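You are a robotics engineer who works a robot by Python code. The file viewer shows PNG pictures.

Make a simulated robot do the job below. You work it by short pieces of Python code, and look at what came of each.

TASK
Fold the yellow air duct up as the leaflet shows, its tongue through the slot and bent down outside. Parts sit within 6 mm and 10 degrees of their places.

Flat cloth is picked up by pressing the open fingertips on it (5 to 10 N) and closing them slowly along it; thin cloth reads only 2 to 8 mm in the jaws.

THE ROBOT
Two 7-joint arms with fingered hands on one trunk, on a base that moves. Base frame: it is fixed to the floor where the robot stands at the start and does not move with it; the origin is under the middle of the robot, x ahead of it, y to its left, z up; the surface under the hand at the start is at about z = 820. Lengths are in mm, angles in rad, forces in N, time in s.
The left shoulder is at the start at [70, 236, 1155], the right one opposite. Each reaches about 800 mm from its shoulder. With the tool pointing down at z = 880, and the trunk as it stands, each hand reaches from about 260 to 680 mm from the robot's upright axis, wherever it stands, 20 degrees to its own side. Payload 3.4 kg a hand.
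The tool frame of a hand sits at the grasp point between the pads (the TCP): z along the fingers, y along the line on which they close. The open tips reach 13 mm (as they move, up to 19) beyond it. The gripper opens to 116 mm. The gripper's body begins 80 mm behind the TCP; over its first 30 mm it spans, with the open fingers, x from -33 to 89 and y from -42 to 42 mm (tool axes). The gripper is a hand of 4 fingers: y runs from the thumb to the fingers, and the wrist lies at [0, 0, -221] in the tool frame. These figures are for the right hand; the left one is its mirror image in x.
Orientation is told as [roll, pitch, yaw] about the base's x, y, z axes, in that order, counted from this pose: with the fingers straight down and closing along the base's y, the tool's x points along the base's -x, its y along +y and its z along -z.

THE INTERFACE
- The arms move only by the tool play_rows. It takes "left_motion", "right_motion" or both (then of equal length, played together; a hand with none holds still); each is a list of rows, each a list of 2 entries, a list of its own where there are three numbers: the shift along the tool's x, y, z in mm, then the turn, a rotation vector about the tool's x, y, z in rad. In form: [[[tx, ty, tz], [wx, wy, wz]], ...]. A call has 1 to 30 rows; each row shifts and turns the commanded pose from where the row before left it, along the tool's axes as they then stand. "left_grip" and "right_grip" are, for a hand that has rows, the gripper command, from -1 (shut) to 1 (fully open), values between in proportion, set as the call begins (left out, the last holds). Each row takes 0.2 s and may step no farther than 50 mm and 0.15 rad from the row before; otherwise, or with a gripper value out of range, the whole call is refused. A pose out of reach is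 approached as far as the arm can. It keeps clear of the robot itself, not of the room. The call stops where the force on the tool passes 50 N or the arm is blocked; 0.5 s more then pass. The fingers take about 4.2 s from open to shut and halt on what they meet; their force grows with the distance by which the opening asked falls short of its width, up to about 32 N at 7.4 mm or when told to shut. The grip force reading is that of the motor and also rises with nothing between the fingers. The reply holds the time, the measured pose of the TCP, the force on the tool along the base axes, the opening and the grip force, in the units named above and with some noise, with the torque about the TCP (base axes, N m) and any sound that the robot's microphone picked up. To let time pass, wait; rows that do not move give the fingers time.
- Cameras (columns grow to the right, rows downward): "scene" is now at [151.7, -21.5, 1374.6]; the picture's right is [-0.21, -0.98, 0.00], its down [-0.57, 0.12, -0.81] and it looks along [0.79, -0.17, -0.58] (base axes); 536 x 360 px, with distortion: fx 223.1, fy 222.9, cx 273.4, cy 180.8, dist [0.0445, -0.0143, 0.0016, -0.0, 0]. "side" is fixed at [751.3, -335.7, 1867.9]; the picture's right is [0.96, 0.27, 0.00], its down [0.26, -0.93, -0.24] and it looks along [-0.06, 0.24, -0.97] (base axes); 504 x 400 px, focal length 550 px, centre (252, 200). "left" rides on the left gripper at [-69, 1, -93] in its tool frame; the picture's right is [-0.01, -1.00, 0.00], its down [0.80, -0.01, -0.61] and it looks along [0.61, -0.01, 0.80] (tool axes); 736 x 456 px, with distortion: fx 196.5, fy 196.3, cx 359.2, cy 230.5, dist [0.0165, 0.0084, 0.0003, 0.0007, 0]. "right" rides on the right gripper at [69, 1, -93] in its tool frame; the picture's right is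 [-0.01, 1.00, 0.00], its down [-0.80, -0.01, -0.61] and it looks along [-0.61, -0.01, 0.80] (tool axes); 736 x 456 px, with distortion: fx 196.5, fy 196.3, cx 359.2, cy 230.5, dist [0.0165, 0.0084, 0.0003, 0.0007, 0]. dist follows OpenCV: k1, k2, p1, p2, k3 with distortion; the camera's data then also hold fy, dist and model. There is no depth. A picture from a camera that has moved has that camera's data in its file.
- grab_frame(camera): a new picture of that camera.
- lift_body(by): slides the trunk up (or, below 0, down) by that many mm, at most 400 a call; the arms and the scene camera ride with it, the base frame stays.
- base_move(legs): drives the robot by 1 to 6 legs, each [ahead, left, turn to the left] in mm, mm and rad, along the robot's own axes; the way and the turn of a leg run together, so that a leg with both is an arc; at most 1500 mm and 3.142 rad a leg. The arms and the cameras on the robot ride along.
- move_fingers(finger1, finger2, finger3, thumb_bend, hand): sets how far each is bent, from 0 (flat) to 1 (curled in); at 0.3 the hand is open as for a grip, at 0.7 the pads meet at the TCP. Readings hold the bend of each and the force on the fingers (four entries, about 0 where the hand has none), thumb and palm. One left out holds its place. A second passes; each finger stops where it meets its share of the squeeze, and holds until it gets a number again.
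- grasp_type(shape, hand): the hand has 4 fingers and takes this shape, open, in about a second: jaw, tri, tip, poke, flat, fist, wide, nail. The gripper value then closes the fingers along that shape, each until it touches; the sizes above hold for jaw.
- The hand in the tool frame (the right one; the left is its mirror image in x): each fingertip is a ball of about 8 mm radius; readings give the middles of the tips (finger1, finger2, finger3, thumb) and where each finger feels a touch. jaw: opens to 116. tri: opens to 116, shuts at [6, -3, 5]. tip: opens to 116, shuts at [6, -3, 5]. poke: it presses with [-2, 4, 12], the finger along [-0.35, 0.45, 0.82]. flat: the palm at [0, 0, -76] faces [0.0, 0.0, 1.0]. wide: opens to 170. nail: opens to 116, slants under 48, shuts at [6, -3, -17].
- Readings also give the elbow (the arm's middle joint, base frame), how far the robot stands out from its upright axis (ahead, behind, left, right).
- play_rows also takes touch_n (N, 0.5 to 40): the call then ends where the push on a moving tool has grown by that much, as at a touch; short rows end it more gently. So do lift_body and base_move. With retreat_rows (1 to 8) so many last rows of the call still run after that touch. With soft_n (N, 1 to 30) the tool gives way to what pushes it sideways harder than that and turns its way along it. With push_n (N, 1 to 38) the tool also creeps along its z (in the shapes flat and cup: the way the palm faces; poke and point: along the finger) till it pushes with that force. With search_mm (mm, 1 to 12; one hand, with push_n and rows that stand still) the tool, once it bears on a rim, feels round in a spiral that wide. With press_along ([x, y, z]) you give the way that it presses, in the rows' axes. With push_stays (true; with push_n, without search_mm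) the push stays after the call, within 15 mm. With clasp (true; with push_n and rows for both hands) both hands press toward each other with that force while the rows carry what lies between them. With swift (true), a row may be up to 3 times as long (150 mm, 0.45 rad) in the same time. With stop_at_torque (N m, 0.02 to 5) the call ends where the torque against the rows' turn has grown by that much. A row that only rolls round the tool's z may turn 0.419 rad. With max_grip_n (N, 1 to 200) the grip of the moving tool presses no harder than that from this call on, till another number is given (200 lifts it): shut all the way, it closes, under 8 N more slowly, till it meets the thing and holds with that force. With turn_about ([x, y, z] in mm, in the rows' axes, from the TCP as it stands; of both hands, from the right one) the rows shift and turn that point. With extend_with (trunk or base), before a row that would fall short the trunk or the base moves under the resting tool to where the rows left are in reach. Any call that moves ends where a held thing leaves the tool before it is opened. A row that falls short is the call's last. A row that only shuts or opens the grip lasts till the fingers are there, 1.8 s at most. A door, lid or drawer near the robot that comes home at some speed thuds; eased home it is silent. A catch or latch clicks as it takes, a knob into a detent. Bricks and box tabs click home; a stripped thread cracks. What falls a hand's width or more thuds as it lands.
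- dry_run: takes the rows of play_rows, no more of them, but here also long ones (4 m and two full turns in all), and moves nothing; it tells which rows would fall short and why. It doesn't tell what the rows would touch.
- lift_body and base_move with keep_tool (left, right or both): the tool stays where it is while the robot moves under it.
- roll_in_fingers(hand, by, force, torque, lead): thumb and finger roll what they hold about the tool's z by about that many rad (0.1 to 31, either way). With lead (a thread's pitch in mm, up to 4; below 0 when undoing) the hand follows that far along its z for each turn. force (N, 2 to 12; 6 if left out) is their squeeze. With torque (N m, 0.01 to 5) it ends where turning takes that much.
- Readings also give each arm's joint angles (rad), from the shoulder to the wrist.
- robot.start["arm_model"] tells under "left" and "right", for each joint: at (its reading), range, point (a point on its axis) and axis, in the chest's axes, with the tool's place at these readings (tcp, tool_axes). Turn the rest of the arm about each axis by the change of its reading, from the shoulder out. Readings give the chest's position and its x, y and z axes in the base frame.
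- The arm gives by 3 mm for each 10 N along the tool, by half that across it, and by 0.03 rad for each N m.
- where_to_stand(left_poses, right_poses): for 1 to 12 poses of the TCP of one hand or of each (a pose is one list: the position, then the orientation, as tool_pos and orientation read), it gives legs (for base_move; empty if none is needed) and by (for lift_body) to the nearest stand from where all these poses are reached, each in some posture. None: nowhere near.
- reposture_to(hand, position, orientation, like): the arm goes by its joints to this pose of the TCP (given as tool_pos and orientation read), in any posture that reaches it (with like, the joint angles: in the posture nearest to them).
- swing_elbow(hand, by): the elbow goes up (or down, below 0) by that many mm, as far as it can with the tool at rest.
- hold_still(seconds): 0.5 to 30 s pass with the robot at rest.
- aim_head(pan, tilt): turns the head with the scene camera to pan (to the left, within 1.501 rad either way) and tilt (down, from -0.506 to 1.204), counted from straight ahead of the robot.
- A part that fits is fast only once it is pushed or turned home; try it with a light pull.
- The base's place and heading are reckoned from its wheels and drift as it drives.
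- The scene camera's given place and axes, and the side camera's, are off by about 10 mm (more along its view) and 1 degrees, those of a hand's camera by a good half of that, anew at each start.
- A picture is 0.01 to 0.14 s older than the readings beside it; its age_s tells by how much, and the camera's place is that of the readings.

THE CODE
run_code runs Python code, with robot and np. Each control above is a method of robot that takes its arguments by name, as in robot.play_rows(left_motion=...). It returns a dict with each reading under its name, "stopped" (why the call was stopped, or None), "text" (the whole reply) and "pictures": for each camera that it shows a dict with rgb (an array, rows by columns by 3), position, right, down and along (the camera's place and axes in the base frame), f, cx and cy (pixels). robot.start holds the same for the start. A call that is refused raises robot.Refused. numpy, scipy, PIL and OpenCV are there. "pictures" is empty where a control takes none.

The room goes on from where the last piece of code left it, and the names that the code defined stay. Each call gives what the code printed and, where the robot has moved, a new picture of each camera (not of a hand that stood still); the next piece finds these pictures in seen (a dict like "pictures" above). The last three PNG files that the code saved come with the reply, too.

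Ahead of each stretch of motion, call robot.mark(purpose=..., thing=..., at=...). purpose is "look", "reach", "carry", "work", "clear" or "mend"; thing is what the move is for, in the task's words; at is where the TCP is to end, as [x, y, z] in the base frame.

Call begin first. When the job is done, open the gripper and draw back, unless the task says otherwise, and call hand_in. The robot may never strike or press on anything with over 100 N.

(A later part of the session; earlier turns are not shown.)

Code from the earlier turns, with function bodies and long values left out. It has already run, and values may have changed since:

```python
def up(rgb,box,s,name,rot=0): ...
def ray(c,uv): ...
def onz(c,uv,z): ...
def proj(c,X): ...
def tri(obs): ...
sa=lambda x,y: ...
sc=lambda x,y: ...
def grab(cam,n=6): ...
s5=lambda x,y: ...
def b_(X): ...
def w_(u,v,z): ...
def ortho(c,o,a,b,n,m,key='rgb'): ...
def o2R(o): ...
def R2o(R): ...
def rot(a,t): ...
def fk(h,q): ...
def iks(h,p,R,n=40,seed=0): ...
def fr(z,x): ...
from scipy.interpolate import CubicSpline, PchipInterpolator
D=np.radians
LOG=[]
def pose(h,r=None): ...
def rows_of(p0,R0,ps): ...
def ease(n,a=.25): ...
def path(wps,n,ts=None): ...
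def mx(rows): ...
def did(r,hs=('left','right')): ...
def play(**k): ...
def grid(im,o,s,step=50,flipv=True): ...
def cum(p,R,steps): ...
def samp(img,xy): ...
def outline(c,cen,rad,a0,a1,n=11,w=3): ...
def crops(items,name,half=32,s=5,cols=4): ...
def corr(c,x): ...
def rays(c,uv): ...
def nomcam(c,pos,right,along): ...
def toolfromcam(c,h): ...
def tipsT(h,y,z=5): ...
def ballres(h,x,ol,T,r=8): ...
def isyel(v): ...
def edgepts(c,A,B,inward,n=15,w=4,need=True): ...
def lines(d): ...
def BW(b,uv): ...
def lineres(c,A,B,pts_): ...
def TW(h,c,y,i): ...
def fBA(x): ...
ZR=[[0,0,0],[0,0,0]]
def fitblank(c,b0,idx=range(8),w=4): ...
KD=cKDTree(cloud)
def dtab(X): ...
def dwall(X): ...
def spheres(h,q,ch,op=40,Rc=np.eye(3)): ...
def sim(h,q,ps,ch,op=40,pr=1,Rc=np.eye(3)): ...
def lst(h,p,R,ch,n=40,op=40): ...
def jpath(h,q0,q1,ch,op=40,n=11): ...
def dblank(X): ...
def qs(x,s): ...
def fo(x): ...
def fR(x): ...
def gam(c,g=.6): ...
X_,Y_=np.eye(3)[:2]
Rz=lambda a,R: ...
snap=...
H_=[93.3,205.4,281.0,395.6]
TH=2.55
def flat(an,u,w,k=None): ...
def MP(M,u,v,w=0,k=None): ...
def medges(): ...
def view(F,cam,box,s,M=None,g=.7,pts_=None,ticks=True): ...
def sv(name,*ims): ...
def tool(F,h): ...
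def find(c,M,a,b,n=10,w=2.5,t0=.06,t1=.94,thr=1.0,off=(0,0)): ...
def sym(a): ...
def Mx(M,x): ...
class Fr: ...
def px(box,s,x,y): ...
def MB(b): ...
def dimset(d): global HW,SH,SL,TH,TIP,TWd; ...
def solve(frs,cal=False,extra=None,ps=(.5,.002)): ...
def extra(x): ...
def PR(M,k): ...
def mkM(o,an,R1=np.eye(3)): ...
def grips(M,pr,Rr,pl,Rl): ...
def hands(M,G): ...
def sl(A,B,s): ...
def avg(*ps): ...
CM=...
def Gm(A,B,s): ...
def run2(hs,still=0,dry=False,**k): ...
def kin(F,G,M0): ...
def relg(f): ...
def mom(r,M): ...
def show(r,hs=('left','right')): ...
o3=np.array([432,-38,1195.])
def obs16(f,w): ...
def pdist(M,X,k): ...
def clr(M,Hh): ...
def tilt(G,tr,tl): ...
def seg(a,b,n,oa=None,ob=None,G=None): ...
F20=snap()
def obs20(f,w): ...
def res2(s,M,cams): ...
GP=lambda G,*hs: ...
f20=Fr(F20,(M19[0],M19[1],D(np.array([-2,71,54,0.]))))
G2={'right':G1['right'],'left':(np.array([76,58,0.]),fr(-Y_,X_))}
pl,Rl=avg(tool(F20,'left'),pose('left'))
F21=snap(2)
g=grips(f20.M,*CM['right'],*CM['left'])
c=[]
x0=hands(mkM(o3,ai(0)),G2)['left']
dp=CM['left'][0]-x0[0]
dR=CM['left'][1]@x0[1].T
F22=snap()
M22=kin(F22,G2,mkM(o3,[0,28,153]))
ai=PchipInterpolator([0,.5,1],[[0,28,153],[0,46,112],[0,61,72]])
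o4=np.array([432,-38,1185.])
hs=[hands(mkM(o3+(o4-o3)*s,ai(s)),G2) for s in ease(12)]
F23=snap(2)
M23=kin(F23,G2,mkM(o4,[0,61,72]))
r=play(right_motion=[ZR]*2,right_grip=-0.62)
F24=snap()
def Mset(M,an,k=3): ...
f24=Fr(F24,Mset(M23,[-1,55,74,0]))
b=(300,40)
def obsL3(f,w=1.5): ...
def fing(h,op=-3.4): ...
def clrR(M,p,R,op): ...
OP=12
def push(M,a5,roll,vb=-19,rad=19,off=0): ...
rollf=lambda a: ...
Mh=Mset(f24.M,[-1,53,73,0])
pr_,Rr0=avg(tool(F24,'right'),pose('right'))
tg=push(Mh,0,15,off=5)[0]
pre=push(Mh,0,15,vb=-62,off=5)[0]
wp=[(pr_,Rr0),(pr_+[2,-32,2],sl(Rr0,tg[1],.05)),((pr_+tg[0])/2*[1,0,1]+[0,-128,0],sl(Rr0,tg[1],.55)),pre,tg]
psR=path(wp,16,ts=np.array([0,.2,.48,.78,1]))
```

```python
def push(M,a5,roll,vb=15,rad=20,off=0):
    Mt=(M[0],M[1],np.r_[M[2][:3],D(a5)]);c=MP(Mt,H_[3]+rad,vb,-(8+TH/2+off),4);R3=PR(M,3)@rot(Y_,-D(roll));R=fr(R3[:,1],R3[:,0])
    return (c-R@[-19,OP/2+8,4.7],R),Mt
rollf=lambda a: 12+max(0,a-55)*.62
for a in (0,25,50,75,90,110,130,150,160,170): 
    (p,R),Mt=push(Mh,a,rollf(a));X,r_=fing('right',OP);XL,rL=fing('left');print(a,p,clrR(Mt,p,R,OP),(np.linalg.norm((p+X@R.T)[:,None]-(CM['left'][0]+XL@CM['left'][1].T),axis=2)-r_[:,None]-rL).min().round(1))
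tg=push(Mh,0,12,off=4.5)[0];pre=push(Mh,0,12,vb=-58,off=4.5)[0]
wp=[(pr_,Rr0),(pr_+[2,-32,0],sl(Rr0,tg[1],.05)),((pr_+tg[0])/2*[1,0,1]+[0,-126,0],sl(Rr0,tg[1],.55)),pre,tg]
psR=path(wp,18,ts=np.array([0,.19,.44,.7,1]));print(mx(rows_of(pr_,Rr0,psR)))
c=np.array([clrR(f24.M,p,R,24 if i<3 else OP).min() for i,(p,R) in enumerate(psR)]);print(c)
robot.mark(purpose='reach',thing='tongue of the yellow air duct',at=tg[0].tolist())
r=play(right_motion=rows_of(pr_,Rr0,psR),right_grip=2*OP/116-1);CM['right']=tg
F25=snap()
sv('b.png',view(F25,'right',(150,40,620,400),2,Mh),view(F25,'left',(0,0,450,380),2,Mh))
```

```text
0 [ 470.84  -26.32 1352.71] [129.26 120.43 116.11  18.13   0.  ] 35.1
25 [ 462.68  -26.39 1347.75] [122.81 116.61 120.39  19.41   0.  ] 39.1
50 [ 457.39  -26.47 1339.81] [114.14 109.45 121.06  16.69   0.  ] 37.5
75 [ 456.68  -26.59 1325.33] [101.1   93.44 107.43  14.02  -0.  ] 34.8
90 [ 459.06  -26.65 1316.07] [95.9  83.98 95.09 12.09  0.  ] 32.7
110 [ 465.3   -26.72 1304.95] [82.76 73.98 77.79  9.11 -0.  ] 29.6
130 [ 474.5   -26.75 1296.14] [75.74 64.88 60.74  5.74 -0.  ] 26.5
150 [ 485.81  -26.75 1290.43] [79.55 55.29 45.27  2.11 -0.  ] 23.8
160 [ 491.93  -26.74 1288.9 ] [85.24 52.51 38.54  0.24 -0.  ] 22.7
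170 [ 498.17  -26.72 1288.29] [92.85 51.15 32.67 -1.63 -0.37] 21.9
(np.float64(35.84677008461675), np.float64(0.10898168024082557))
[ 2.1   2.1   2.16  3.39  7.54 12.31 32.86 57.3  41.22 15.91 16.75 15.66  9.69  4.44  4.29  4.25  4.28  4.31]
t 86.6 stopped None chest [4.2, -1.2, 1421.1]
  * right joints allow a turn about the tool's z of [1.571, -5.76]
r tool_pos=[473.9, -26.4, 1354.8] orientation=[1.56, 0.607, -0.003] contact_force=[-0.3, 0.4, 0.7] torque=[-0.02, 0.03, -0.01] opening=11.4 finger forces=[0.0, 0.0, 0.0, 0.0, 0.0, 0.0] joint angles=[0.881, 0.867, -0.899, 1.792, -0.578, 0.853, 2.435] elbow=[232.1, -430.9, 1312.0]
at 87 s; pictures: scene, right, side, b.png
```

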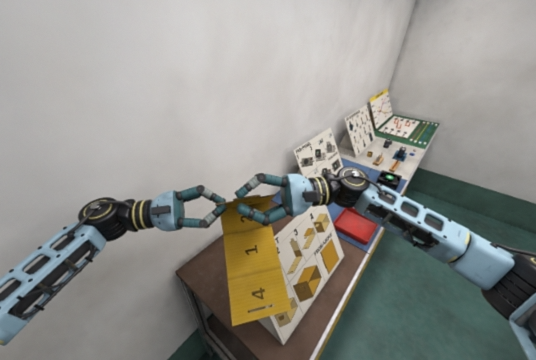

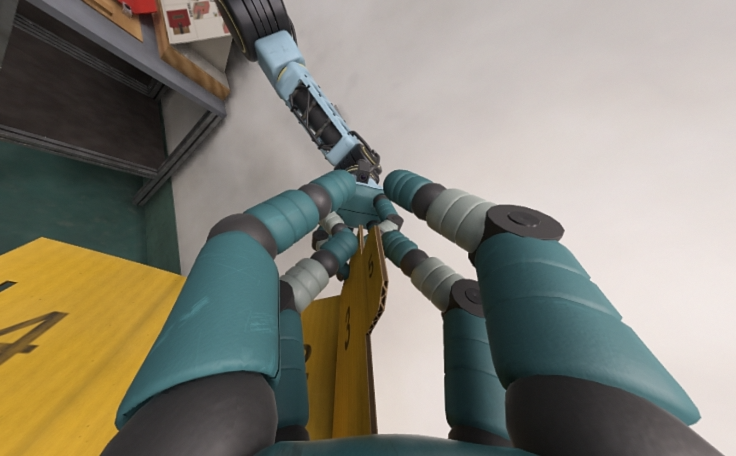

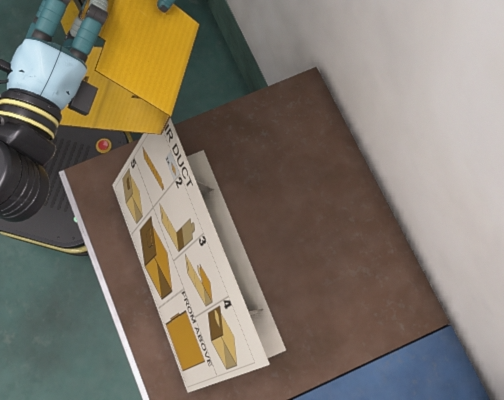

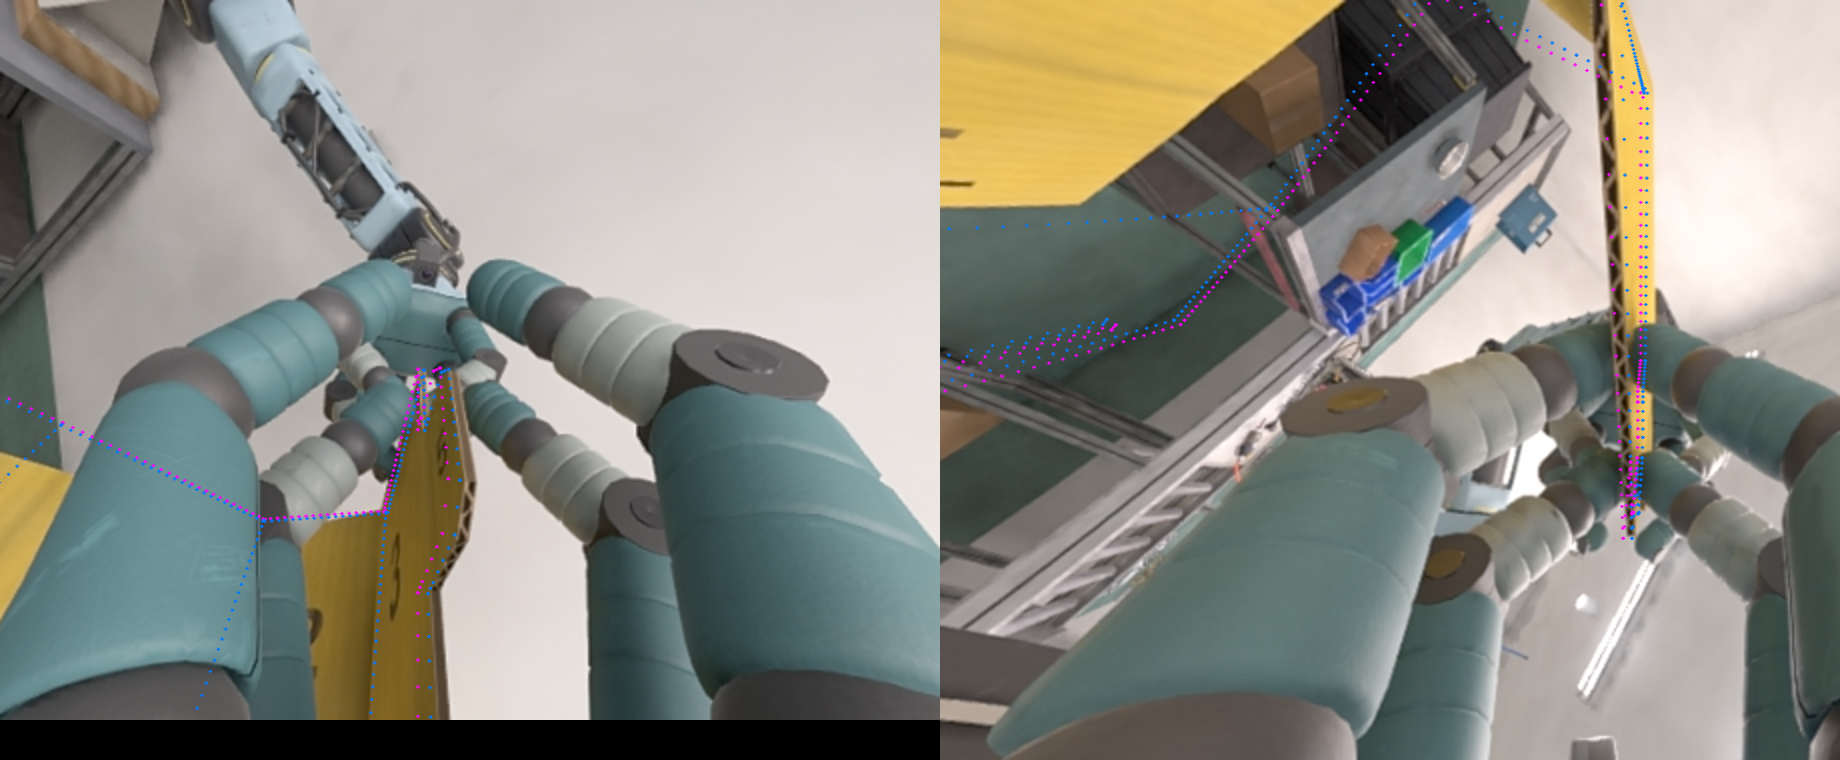

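```python
f25=Fr(F25,Mset(Mh,[-1,45,68,0]));f25.gp=GP(G2,'left');b=(150,40);bl=(-470,0)
f25.p('left','(0,-W,t,0)',px(bl,2,1081,203),.7);f25.p('left','(SH,W,0,3)',px(bl,2,1632,537),.5);f25.p('right','(0,W,t,0)',(42,236.5),1);f25.p('right','(H3,W,t,3)',px(b,2,382,510),1.5);solve([f25])
obsL3(f25);f25.e('left','(0,-W,t,0)','(H1,-W,t,0)',w=3);f25.e('right','(0,W,t,0)','(H1,W,t,0)',w=3);f25.e('right','(SH,-T,-t,3)','(412,-T,-t,4)',w=4,n=5);f25.e('right','(SH,-T,-t,3)','(SH,-W,-t,3)',w=4);f25.e('right','(H2,W,t,2)','(H3,W,t,2)',t0=.45,w=3);solve([f25]);relg(f25)
Xb=np.array([MP(f25.M,u,v) for u in np.linspace(0,280,29) for v in np.linspace(-65,65,7)]);print('leaflet',KD.query(Xb)[0].min(),Xb[:,2].min())
def grav(M):
    us=np.arange(2,404,4.);Pm=np.array([MP(M,u,0) for u in us]);return [round(((MP(M,H_[k],0,0,k)-Pm[us<H_[k]])[:,0]*.00248).sum(),1) for k in range(3)]
print(grav(f25.M))
sv('b.png',view(F25,'right',(0,140,520,456),2,f25.M),view(F25,'left',(0,0,450,380),2,f25.M))
```

```text
angles [-1.35 53.72 61.32 -0.  ] med 0.21 {'left': [0.2, 0.1, 0.0, -0.2, 0.3, -0.5], 'right': [0.1, 0.1, -0.0, -0.3, 0.3, -0.4]}
angles [ 1.56 53.11 60.81 -0.03] med 0.31 {'left': [0.1, 0.4, -0.1, -0.6, 1.9, 0.2], 'right': [0.2, 0.7, -0.1, -1.9, 2.9, 0.2]}
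right [177.39  11.02 195.16] [ 1.21 52.76 -1.25]
left [75.47 57.43 -0.27] [-1.94  0.37 -0.08]
o [ 455.41  -42.33 1143.5 ] R1 [ -1.05 -19.68   1.67]
leaflet 77.00817633810686 1113.2300340036522
[np.float64(2.5), np.float64(12.2), np.float64(15.5)]
at 87 s; pictures: b.png
```

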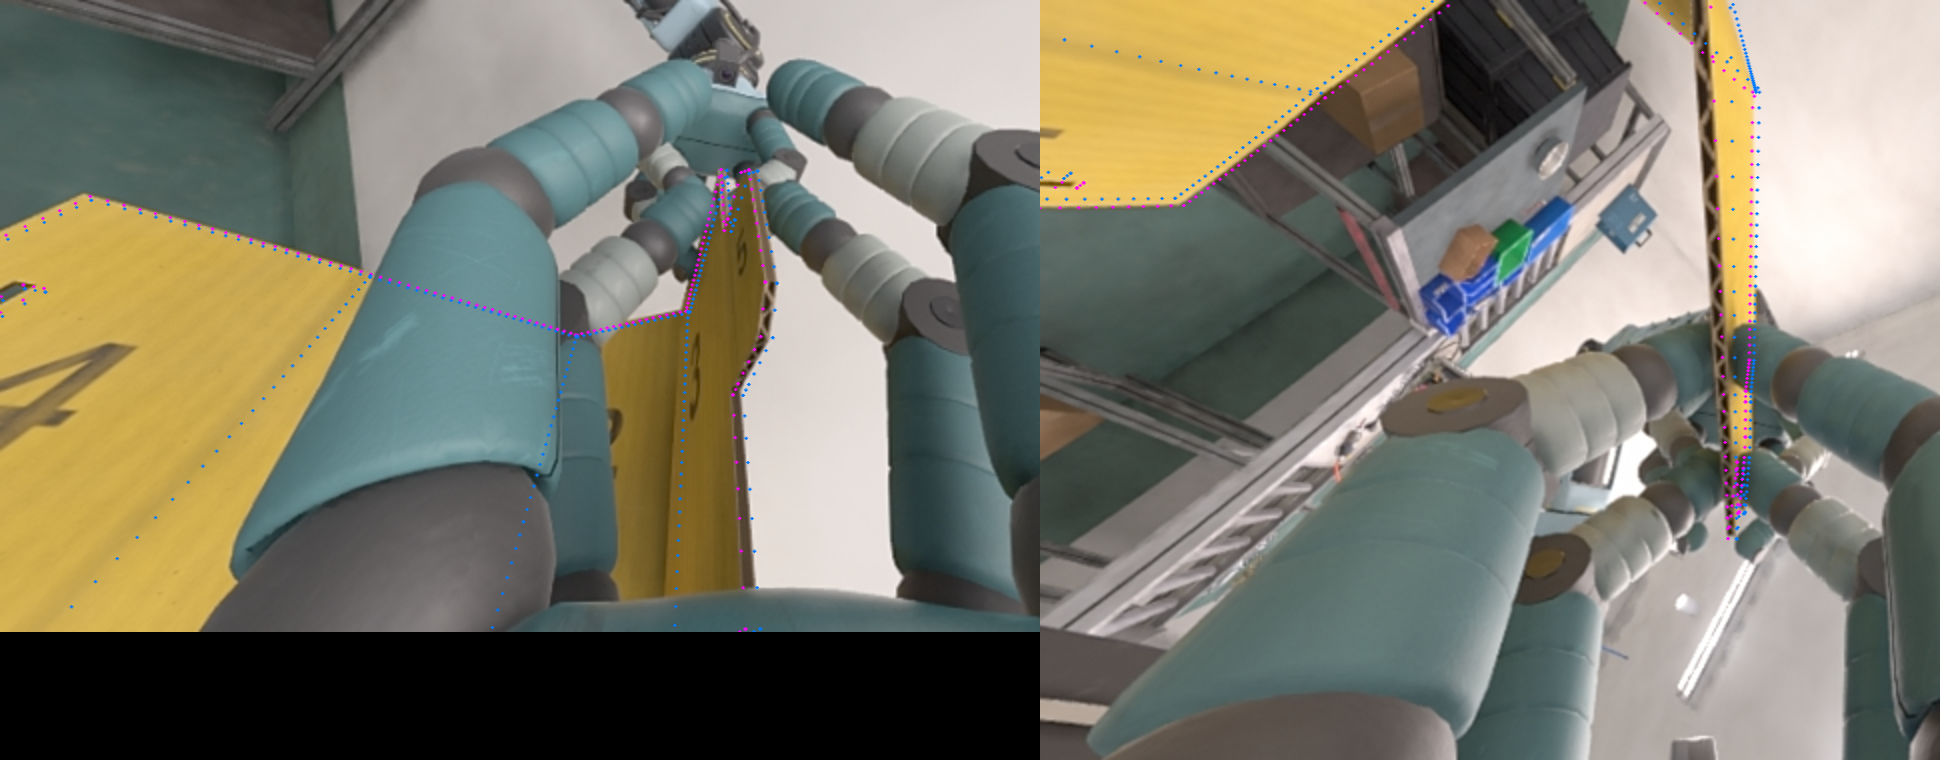

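```python
Mh=f25.M
def runR(ps,still=0,**k):
    rows=rows_of(*CM['right'],ps)+[ZR]*still;t=robot.dry_run(right_motion=rows)['text'].split('\n')[0];print(np.array(mx(rows)),t)
    if not t.startswith('every'): return
    r=play(right_motion=rows,**k);CM['right']=ps[-1] if not r['stopped'] else pose('right');print('off',pose('right')[0]-CM['right'][0]);return r
CM['right']=(CM['right'][0]+[2.2,0,1.2],CM['right'][1])
ps=[push(Mh,a,rollf(a))[0] for a in -10+75*ease(7)]
robot.mark(purpose='work',thing='tongue of the yellow air duct: crease it',at=ps[-1][0].tolist())
r=runR(ps,2)
F26=snap(3)
ps=[push(Mh,a,rollf(a))[0] for a in 65-60*ease(4)]
r=runR(ps)
F27=snap(3)
sv('a.png',view(F26,'right',(260,150,460,420),3,push(Mh,55,0)[1]),view(F26,'left',(280,150,420,330),4.5,push(Mh,55,0)[1]))
sv('b.png',view(F27,'right',(260,150,460,420),3,push(Mh,20,0)[1]),view(F27,'left',(280,150,420,330),4.5,push(Mh,20,0)[1]))
```

```text
[6.12 0.06] every row is in reach
t 88.8 stopped None chest [4.0, -1.3, 1421.1]
  * left_mean force [-0.81, -0.8, 0.09]
  * right_mean force [0.54, 1.11, 3.13]
  * right joints allow a turn about the tool's z of [1.745, -5.585]
r tool_pos=[457.7, -28.9, 1333.7] orientation=[1.545, 0.495, 0.011] contact_force=[1.1, 0.6, 2.7] torque=[0.04, -0.07, 0.0] opening=11.3 finger forces=[0.0, 2.7, 0.0, 0.1, 0.0, 0.1] joint angles=[0.805, 0.89, -0.881, 1.833, -0.592, 0.866, 2.288] elbow=[221.4, -434.6, 1302.1]
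off [-0.66 -1.33 -0.03]
[7.66 0.11] every row is in reach
t 90.4 stopped None chest [4.3, -1.2, 1421.1]
  * right joints allow a turn about the tool's z of [1.571, -5.76]
r tool_pos=[471.0, -26.7, 1351.7] orientation=[1.541, 0.601, 0.01] contact_force=[-0.3, -0.3, 0.3] torque=[-0.01, -0.01, 0.02] opening=11.2 finger forces=[0.0, 0.1, 0.0, 0.0, 0.0, 0.1] joint angles=[0.894, 0.869, -0.911, 1.785, -0.578, 0.883, 2.429] elbow=[233.1, -432.5, 1313.6]
off [-0.18  0.08 -2.33]
at 90 s; pictures: scene, right, side, a.png, b.png
```

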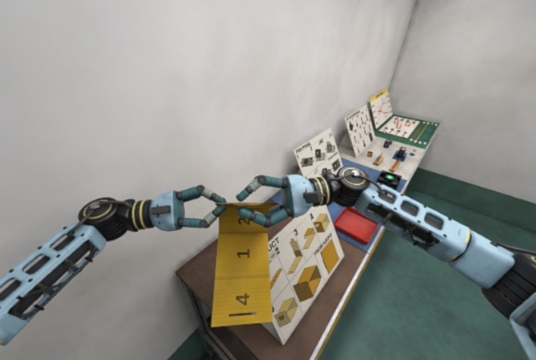

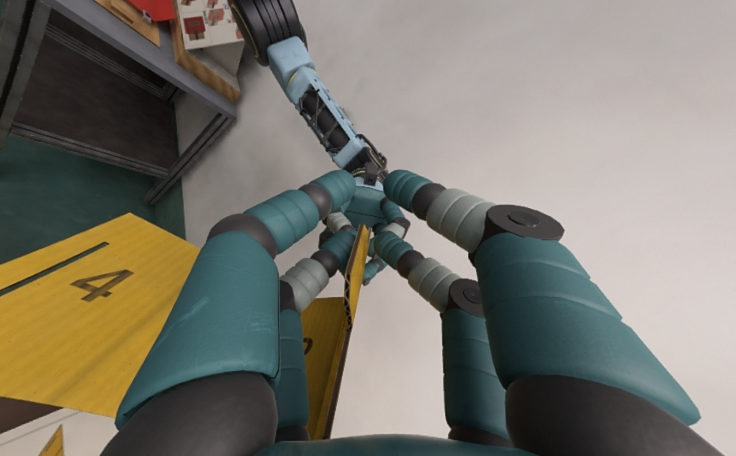

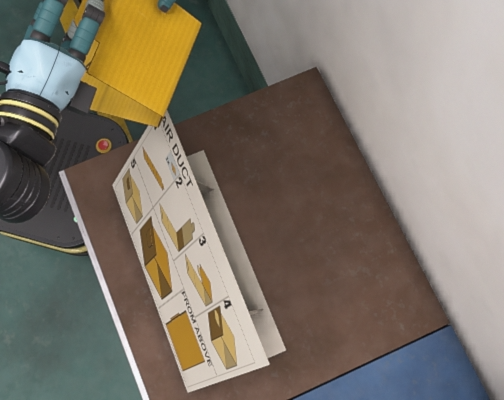

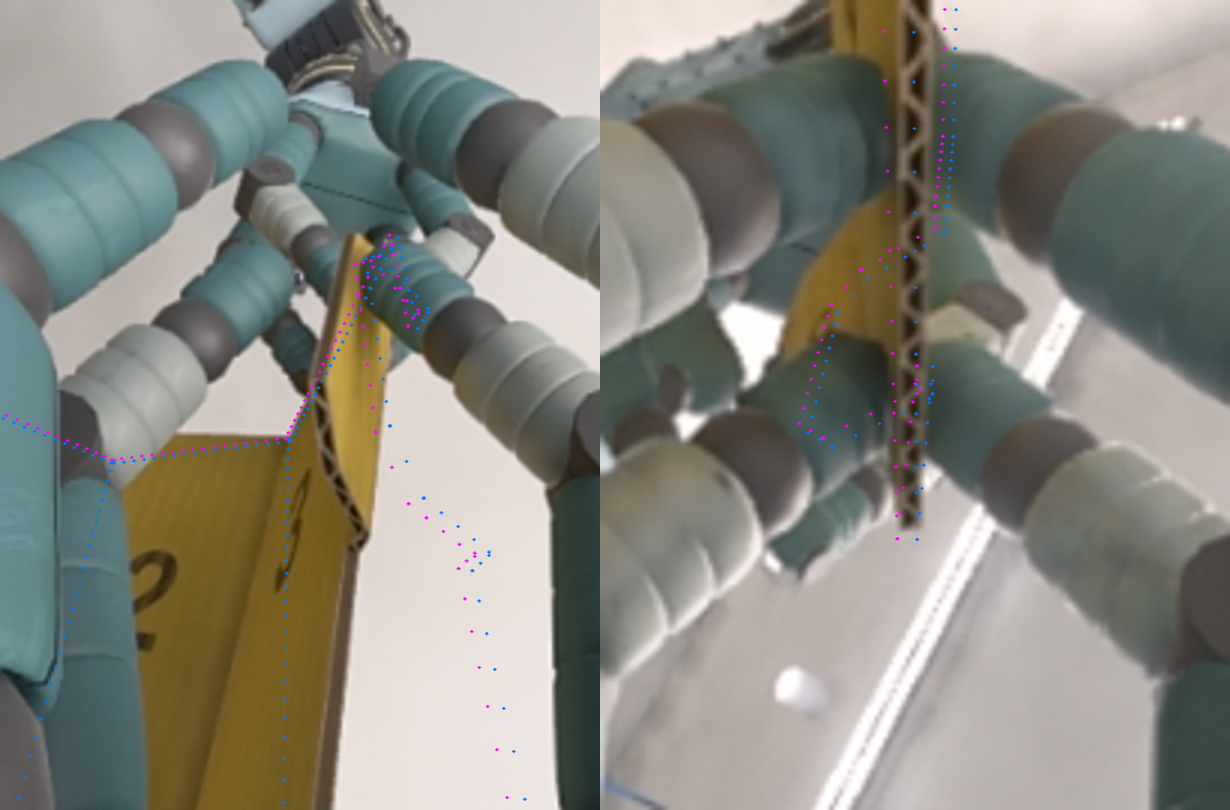

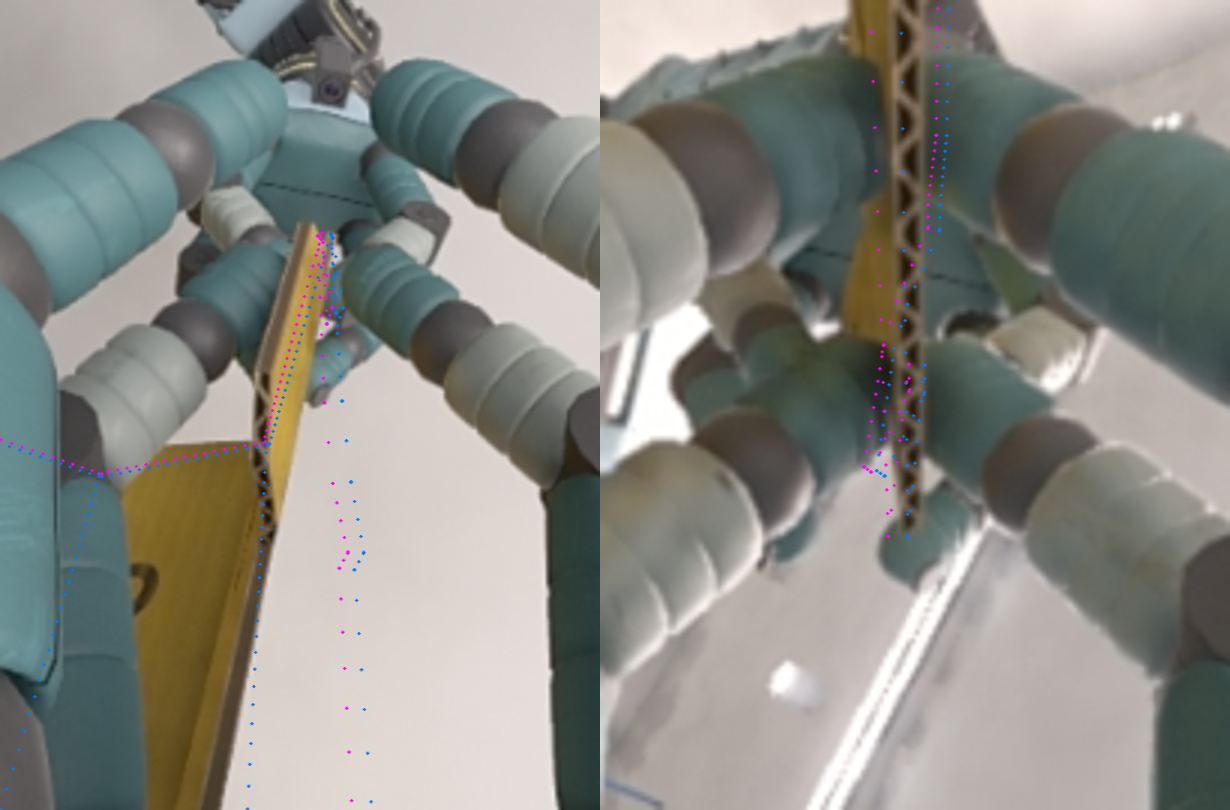

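```python
def Mtilt(M,deg):
    c=MP(M,H_[2]+76,53.5,0,3);R=rot(PR(M,3)[:,0],D(deg));return (c+R@(M[0]-c),R@M[1],M[2])
GPl=lambda G,*hs:{h:(G[h],np.array([1,.6,1]),[.3,.02,.03]) for h in hs}
sv('a.png',view(F26,'right',(320,215,410,345),7),view(F27,'right',(310,215,400,345),7))
b=(260,150);bl=(280-600/4.5,150)
f27=Fr(F27,Mtilt(Mset(Mh,[-1,53,61,10]),-9),(.01,.2,.2,.5));f27.gp=GPl(G2,'left')
f27.p('right','(0,W,t,0)',(130,212.5),1);f27.p('right','(TIP,-20,0,4)',px(b,3,262,373),1);f27.p('right','(TIP,20,0,4)',px(b,3,302,224),1);f27.p('right','(SH,-T,0,3)',px(b,3,266,545),1.5);f27.l('right','(SH,-T,-t,3)','(SH,-W,-t,3)',[px(b,3,272,560),px(b,3,222,805)],.7);f27.p('left','(SH,W,0,3)',px(bl,4.5,911,528),.5)
solve([f27]);relg(f27)
f26=Fr(F26,Mtilt(Mset(Mh,[-1,53,61,35]),-10),(.01,.02,.02,.5));f26.gp=GPl(G2,'left')
f26.p('right','(TIP,-20,0,4)',px(b,3,318,385),1);f26.p('right','(TIP,20,0,4)',px(b,3,350,235),1);f26.p('right','(SH,-T,0,3)',px(b,3,355,550),1.5);f26.l('right','(SH,-T,-t,3)','(SH,-W,-t,3)',[px(b,3,362,560),px(b,3,334,805)],.7);f26.p('left','(SH,W,0,3)',px(bl,4.5,911,527),.5)
solve([f26]);relg(f26)
sv('b.png',view(F26,'right',(260,150,460,420),3,f26.M),view(F27,'right',(260,150,460,420),3,f27.M),view(F27,'scene',(180,170,300,340),4,f27.M))
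Xb=np.array([MP(f27.M,u,v) for u in np.linspace(0,280,29) for v in np.linspace(-65,65,7)]);print('leaflet',KD.query(Xb)[0].min(),Xb[:,2].min())
```

```text
angles [-1.   57.79 57.67 16.91] med 0.18 {'left': [0.0, 0.3, -0.1, -0.6, 0.1, -0.0], 'right': [-0.1, 0.2, -0.2, -0.4, -0.3, 0.0]}
right [178.97   8.73 195.87] [-7.49 53.33  6.92]
left [76.53 57.59  0.04] [ 7.78  0.12 -0.64]
o [ 452.39  -14.81 1139.53] R1 [  3.99 -17.95  -6.72]
angles [-0.99 53.1  61.1  38.7 ] med 0.25 {'left': [0.0, 0.1, -0.0, -0.1, 0.0, -0.0], 'right': [0.1, -0.0, -0.1, -0.2, 0.2, -0.1]}
right [170.21   6.15 181.76] [-9.84 48.87  7.19]
left [76.47 57.62 -0.11] [9.76 0.38 1.13]
o [ 449.07   -6.11 1135.53] R1 [  6.7  -19.57  -7.52]
leaflet 72.95093641215428 1104.2991802830077
at 90 s; pictures: a.png, b.png
```

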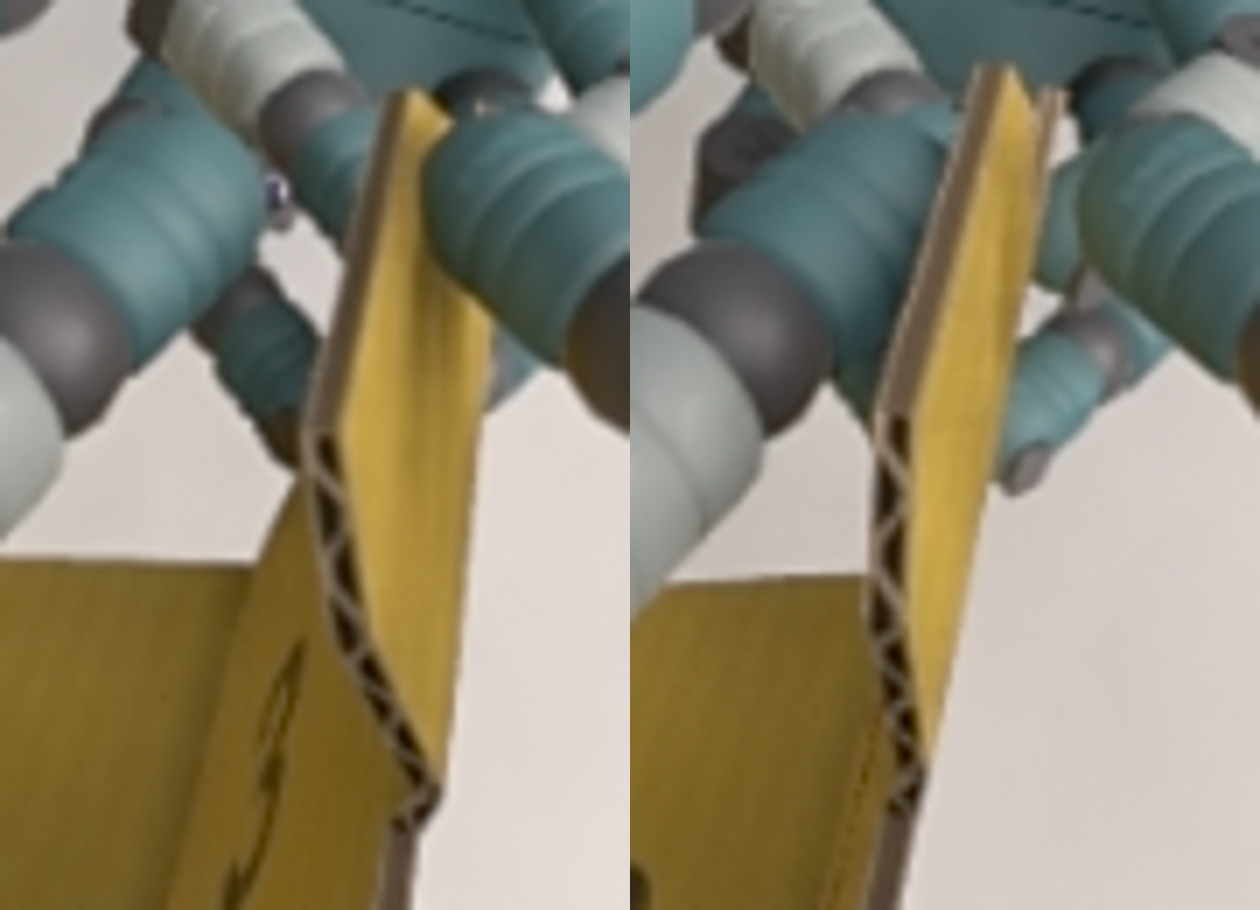

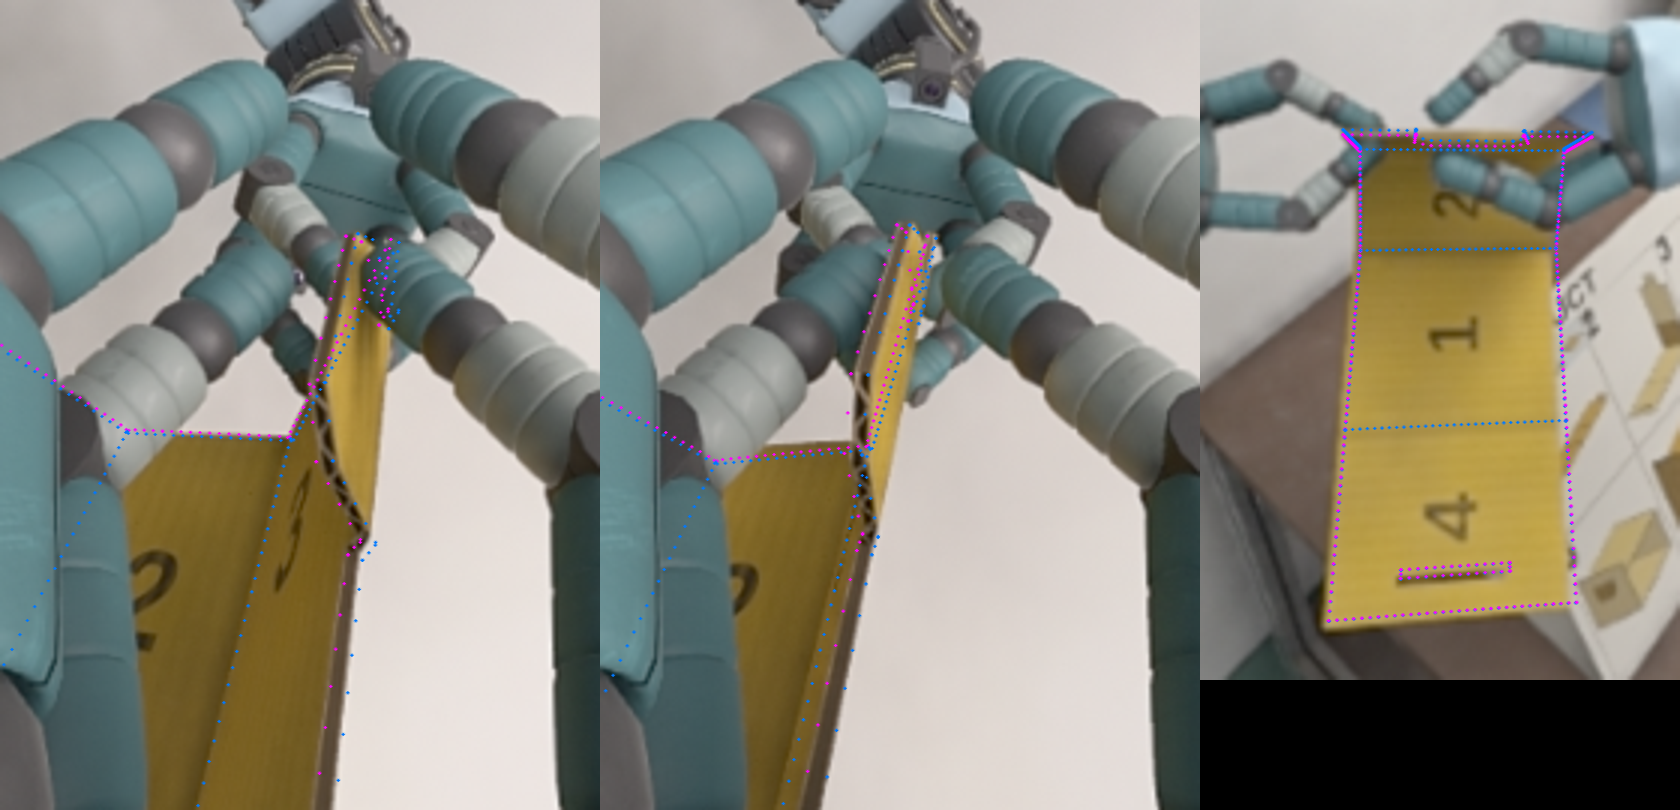

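```python
def pushW(M,a5,roll,Mo,**k):
    (p,R),Mt=push(M,a5,roll,**k);c=p+R@[-19,OP/2+8,4.7];R2=push(Mo,a5,roll)[0][1];return (c-R2@[-19,OP/2+8,4.7],R2)
ps=[pushW(f27.M,10+100*s,rollf(10+100*s),Mtilt(Mh,-7*s),rad=20-2.5*s) for s in ease(9)]
print([clrR(push(f27.M,10+100*s,0)[1],*p,OP)[3:].round(1).tolist() for s,p in zip(ease(9),ps)])
robot.mark(purpose='work',thing='tongue of the yellow air duct: crease it',at=ps[-1][0].tolist())
r=runR(ps,2)
F28=snap(3)
sv('a.png',view(F28,'right',(280,170,480,420),4,push(f27.M,100,0)[1]),view(F28,'left',(250,130,400,330),5,push(f27.M,100,0)[1]))
```

```text
[[14.8, 0.0], [17.7, 0.0], [19.0, 0.0], [15.5, 0.0], [12.5, 0.0], [9.8, 0.0], [7.4, -0.0], [6.0, -0.0], [5.6, -0.0]]
[9.77 0.16] every row is in reach
Traceback (most recent call last):
  File "code51", line 7, in <module>
    r=runR(ps,2)
  File "code49", line 6, in runR
    r=play(right_motion=rows,**k);CM['right']=ps[-1] if not r['stopped'] else pose('right');print('off',pose('right')[0]-CM['right'][0]);return r
  File "code6", line 34, in play
    return did(robot.play_rows(**k),[h for h in ('left','right') if h+'_motion' in k])
               ~~~~~~~~~~~~~~~^^^^^
Refused: row 6 steps farther than a row can; nothing moved
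at 90 s; pictures: scene, side
```

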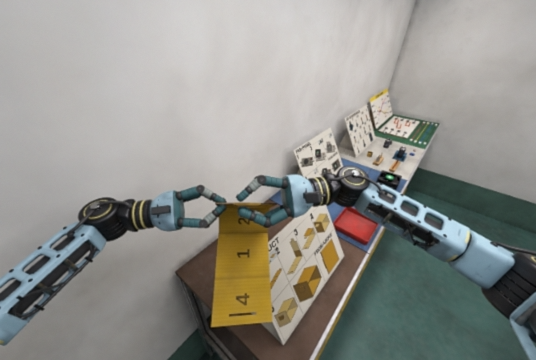

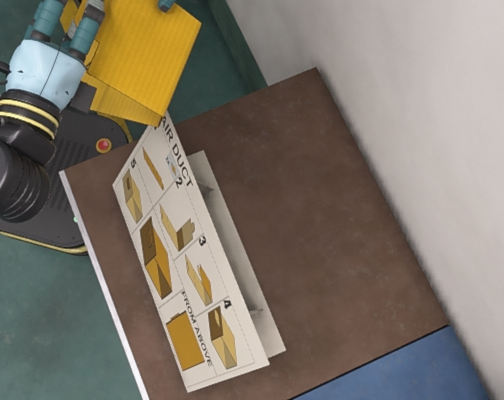

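```python
ps=[pushW(f27.M,10+100*s,rollf(10+100*s),Mtilt(Mh,-7*s),rad=20-2.5*s) for s in ease(11)]
r=runR(ps,2)
F28=snap(3)
sv('a.png',view(F28,'right',(280,170,480,420),4,push(f27.M,100,0)[1]),view(F28,'left',(250,130,400,330),5,push(f27.M,100,0)[1]))
```

```text
[9.37 0.13] every row is in reach
t 93.2 stopped None chest [3.9, -1.3, 1421.1]
  * left_mean force [0.65, 0.01, -0.15]
  * right_mean force [-0.68, 0.42, 2.24]
  * right joints allow a turn about the tool's z of [2.443, -5.061]
r tool_pos=[461.2, -21.8, 1303.2] orientation=[1.635, 0.009, -0.065] contact_force=[-0.4, 1.3, 2.3] torque=[0.01, -0.03, 0.01] opening=11.2 finger forces=[0.1, 1.8, 0.1, 0.0, 0.0, 0.1] joint angles=[0.565, 0.801, -0.731, 1.838, -0.668, 0.805, 1.726] elbow=[194.8, -422.5, 1261.5]
off [-2.48 -0.7  -0.82]
at 93 s; pictures: scene, right, side, a.png
```

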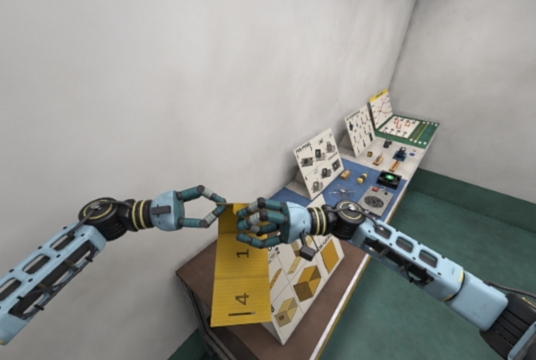

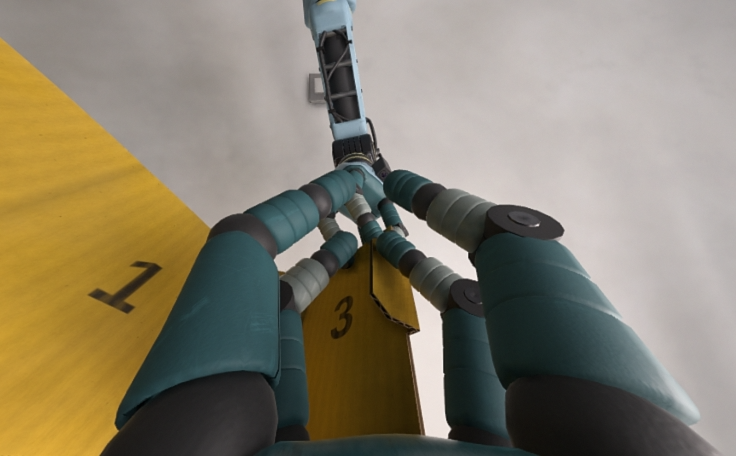

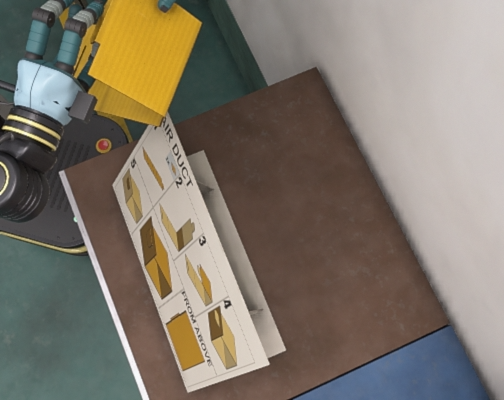

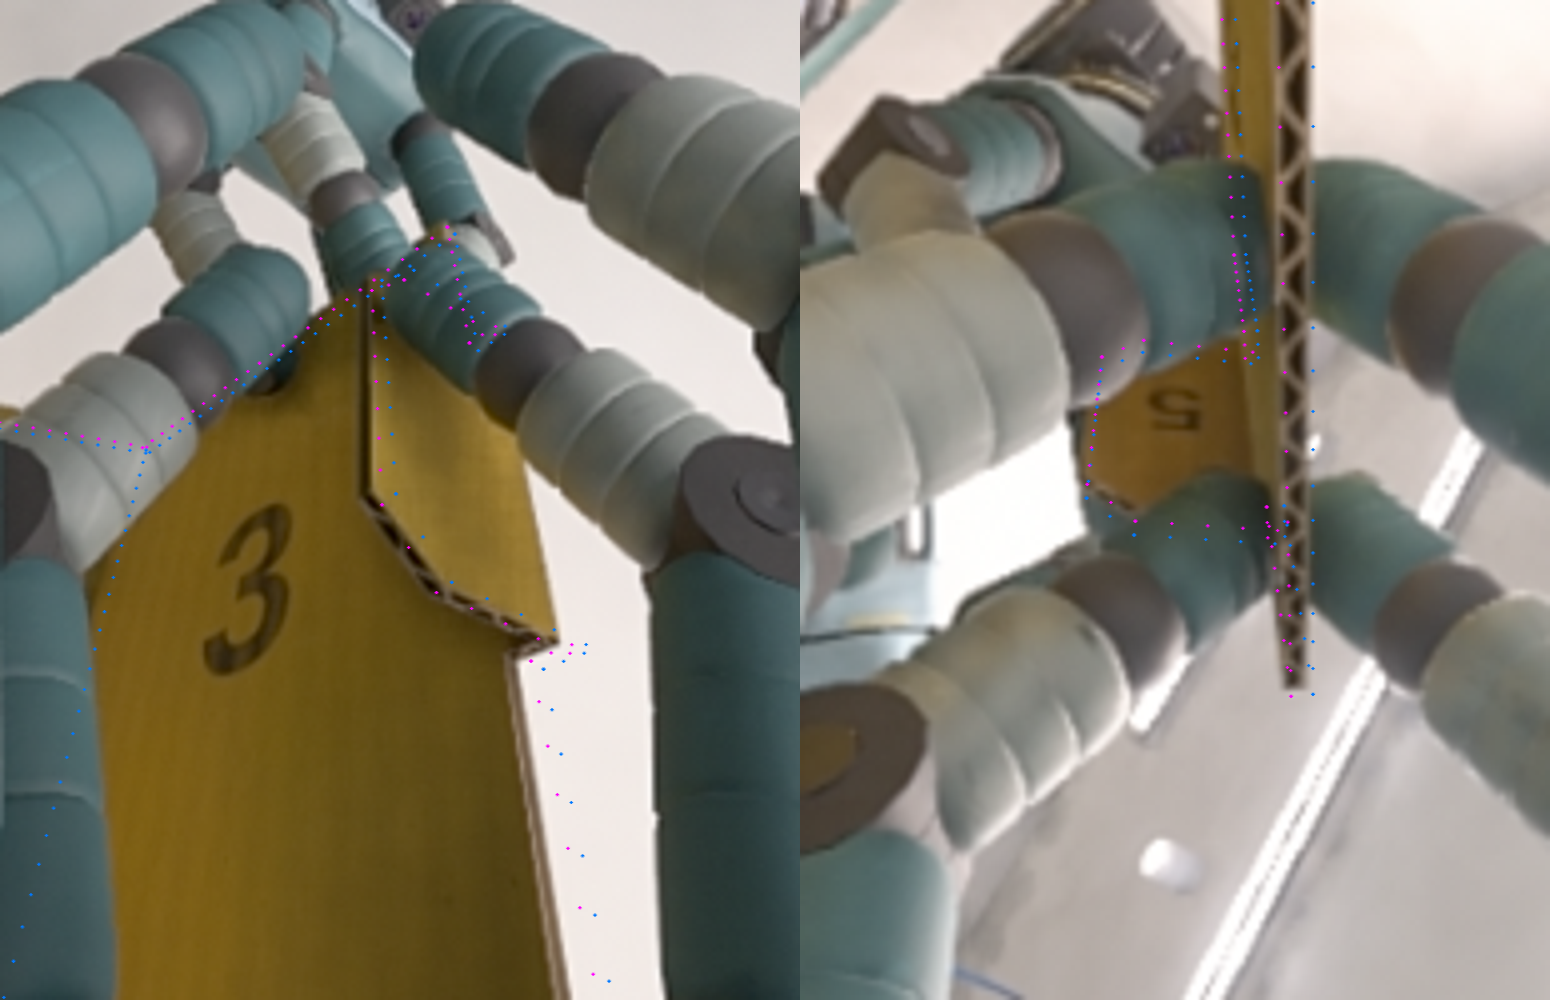

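```python
ps=[];c=[]
for s in ease(9):
    a=110+58*s;M=Mtilt(Mh,-9.7*(1-s**1.5));p=pushW(M,a,46+42*s,Mtilt(Mh,-7),rad=17.5+1*s);ps.append(p);c.append(clrR(push(M,a,0)[1],*p,OP).round(1))
print(np.array(c))
r=runR(ps,5)
F29=snap(3);Mt=push(Mh,160,0)[1]
sv('a.png',view(F29,'right',(280,170,480,420),4,Mt),view(F29,'left',(250,130,400,330),5,Mt))
```

```text
[[113.1  94.4  80.1   6.1  -0. ]
 [108.8  91.3  74.9   5.5  -0. ]
 [103.4  87.1  67.2   5.3  -0. ]
 [ 99.6  83.6  59.7   5.2  -0. ]
 [ 97.7  78.4  52.6   5.6   0. ]
 [ 97.8  72.6  45.8   5.8   0. ]
 [ 99.9  67.9  39.6   5.    0. ]
 [102.2  65.4  35.9   4.2   0. ]
 [103.2  64.7  34.8   3.7   0. ]]
[6.46 0.11] every row is in reach
t 96.3 stopped None chest [4.1, -1.1, 1421.1]
  * left_mean force [1.51, 0.1, 0.16]
  * right_mean force [-1.73, 0.14, -0.01]
  * right joints allow a turn about the tool's z of [3.142, -4.189]
r tool_pos=[497.2, -24.9, 1288.9] orientation=[1.65, -0.724, -0.113] contact_force=[-1.9, -0.3, -0.8] torque=[-0.02, -0.07, -0.06] opening=11.1 finger forces=[0.0, 1.6, 0.0, 0.0, 0.0, 0.0] joint angles=[0.565, 0.635, -0.627, 1.639, -0.806, 0.963, 1.031] elbow=[212.9, -385.0, 1240.4]
off [-2.95  0.19 -1.71]
at 96 s; pictures: scene, right, side, a.png
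```

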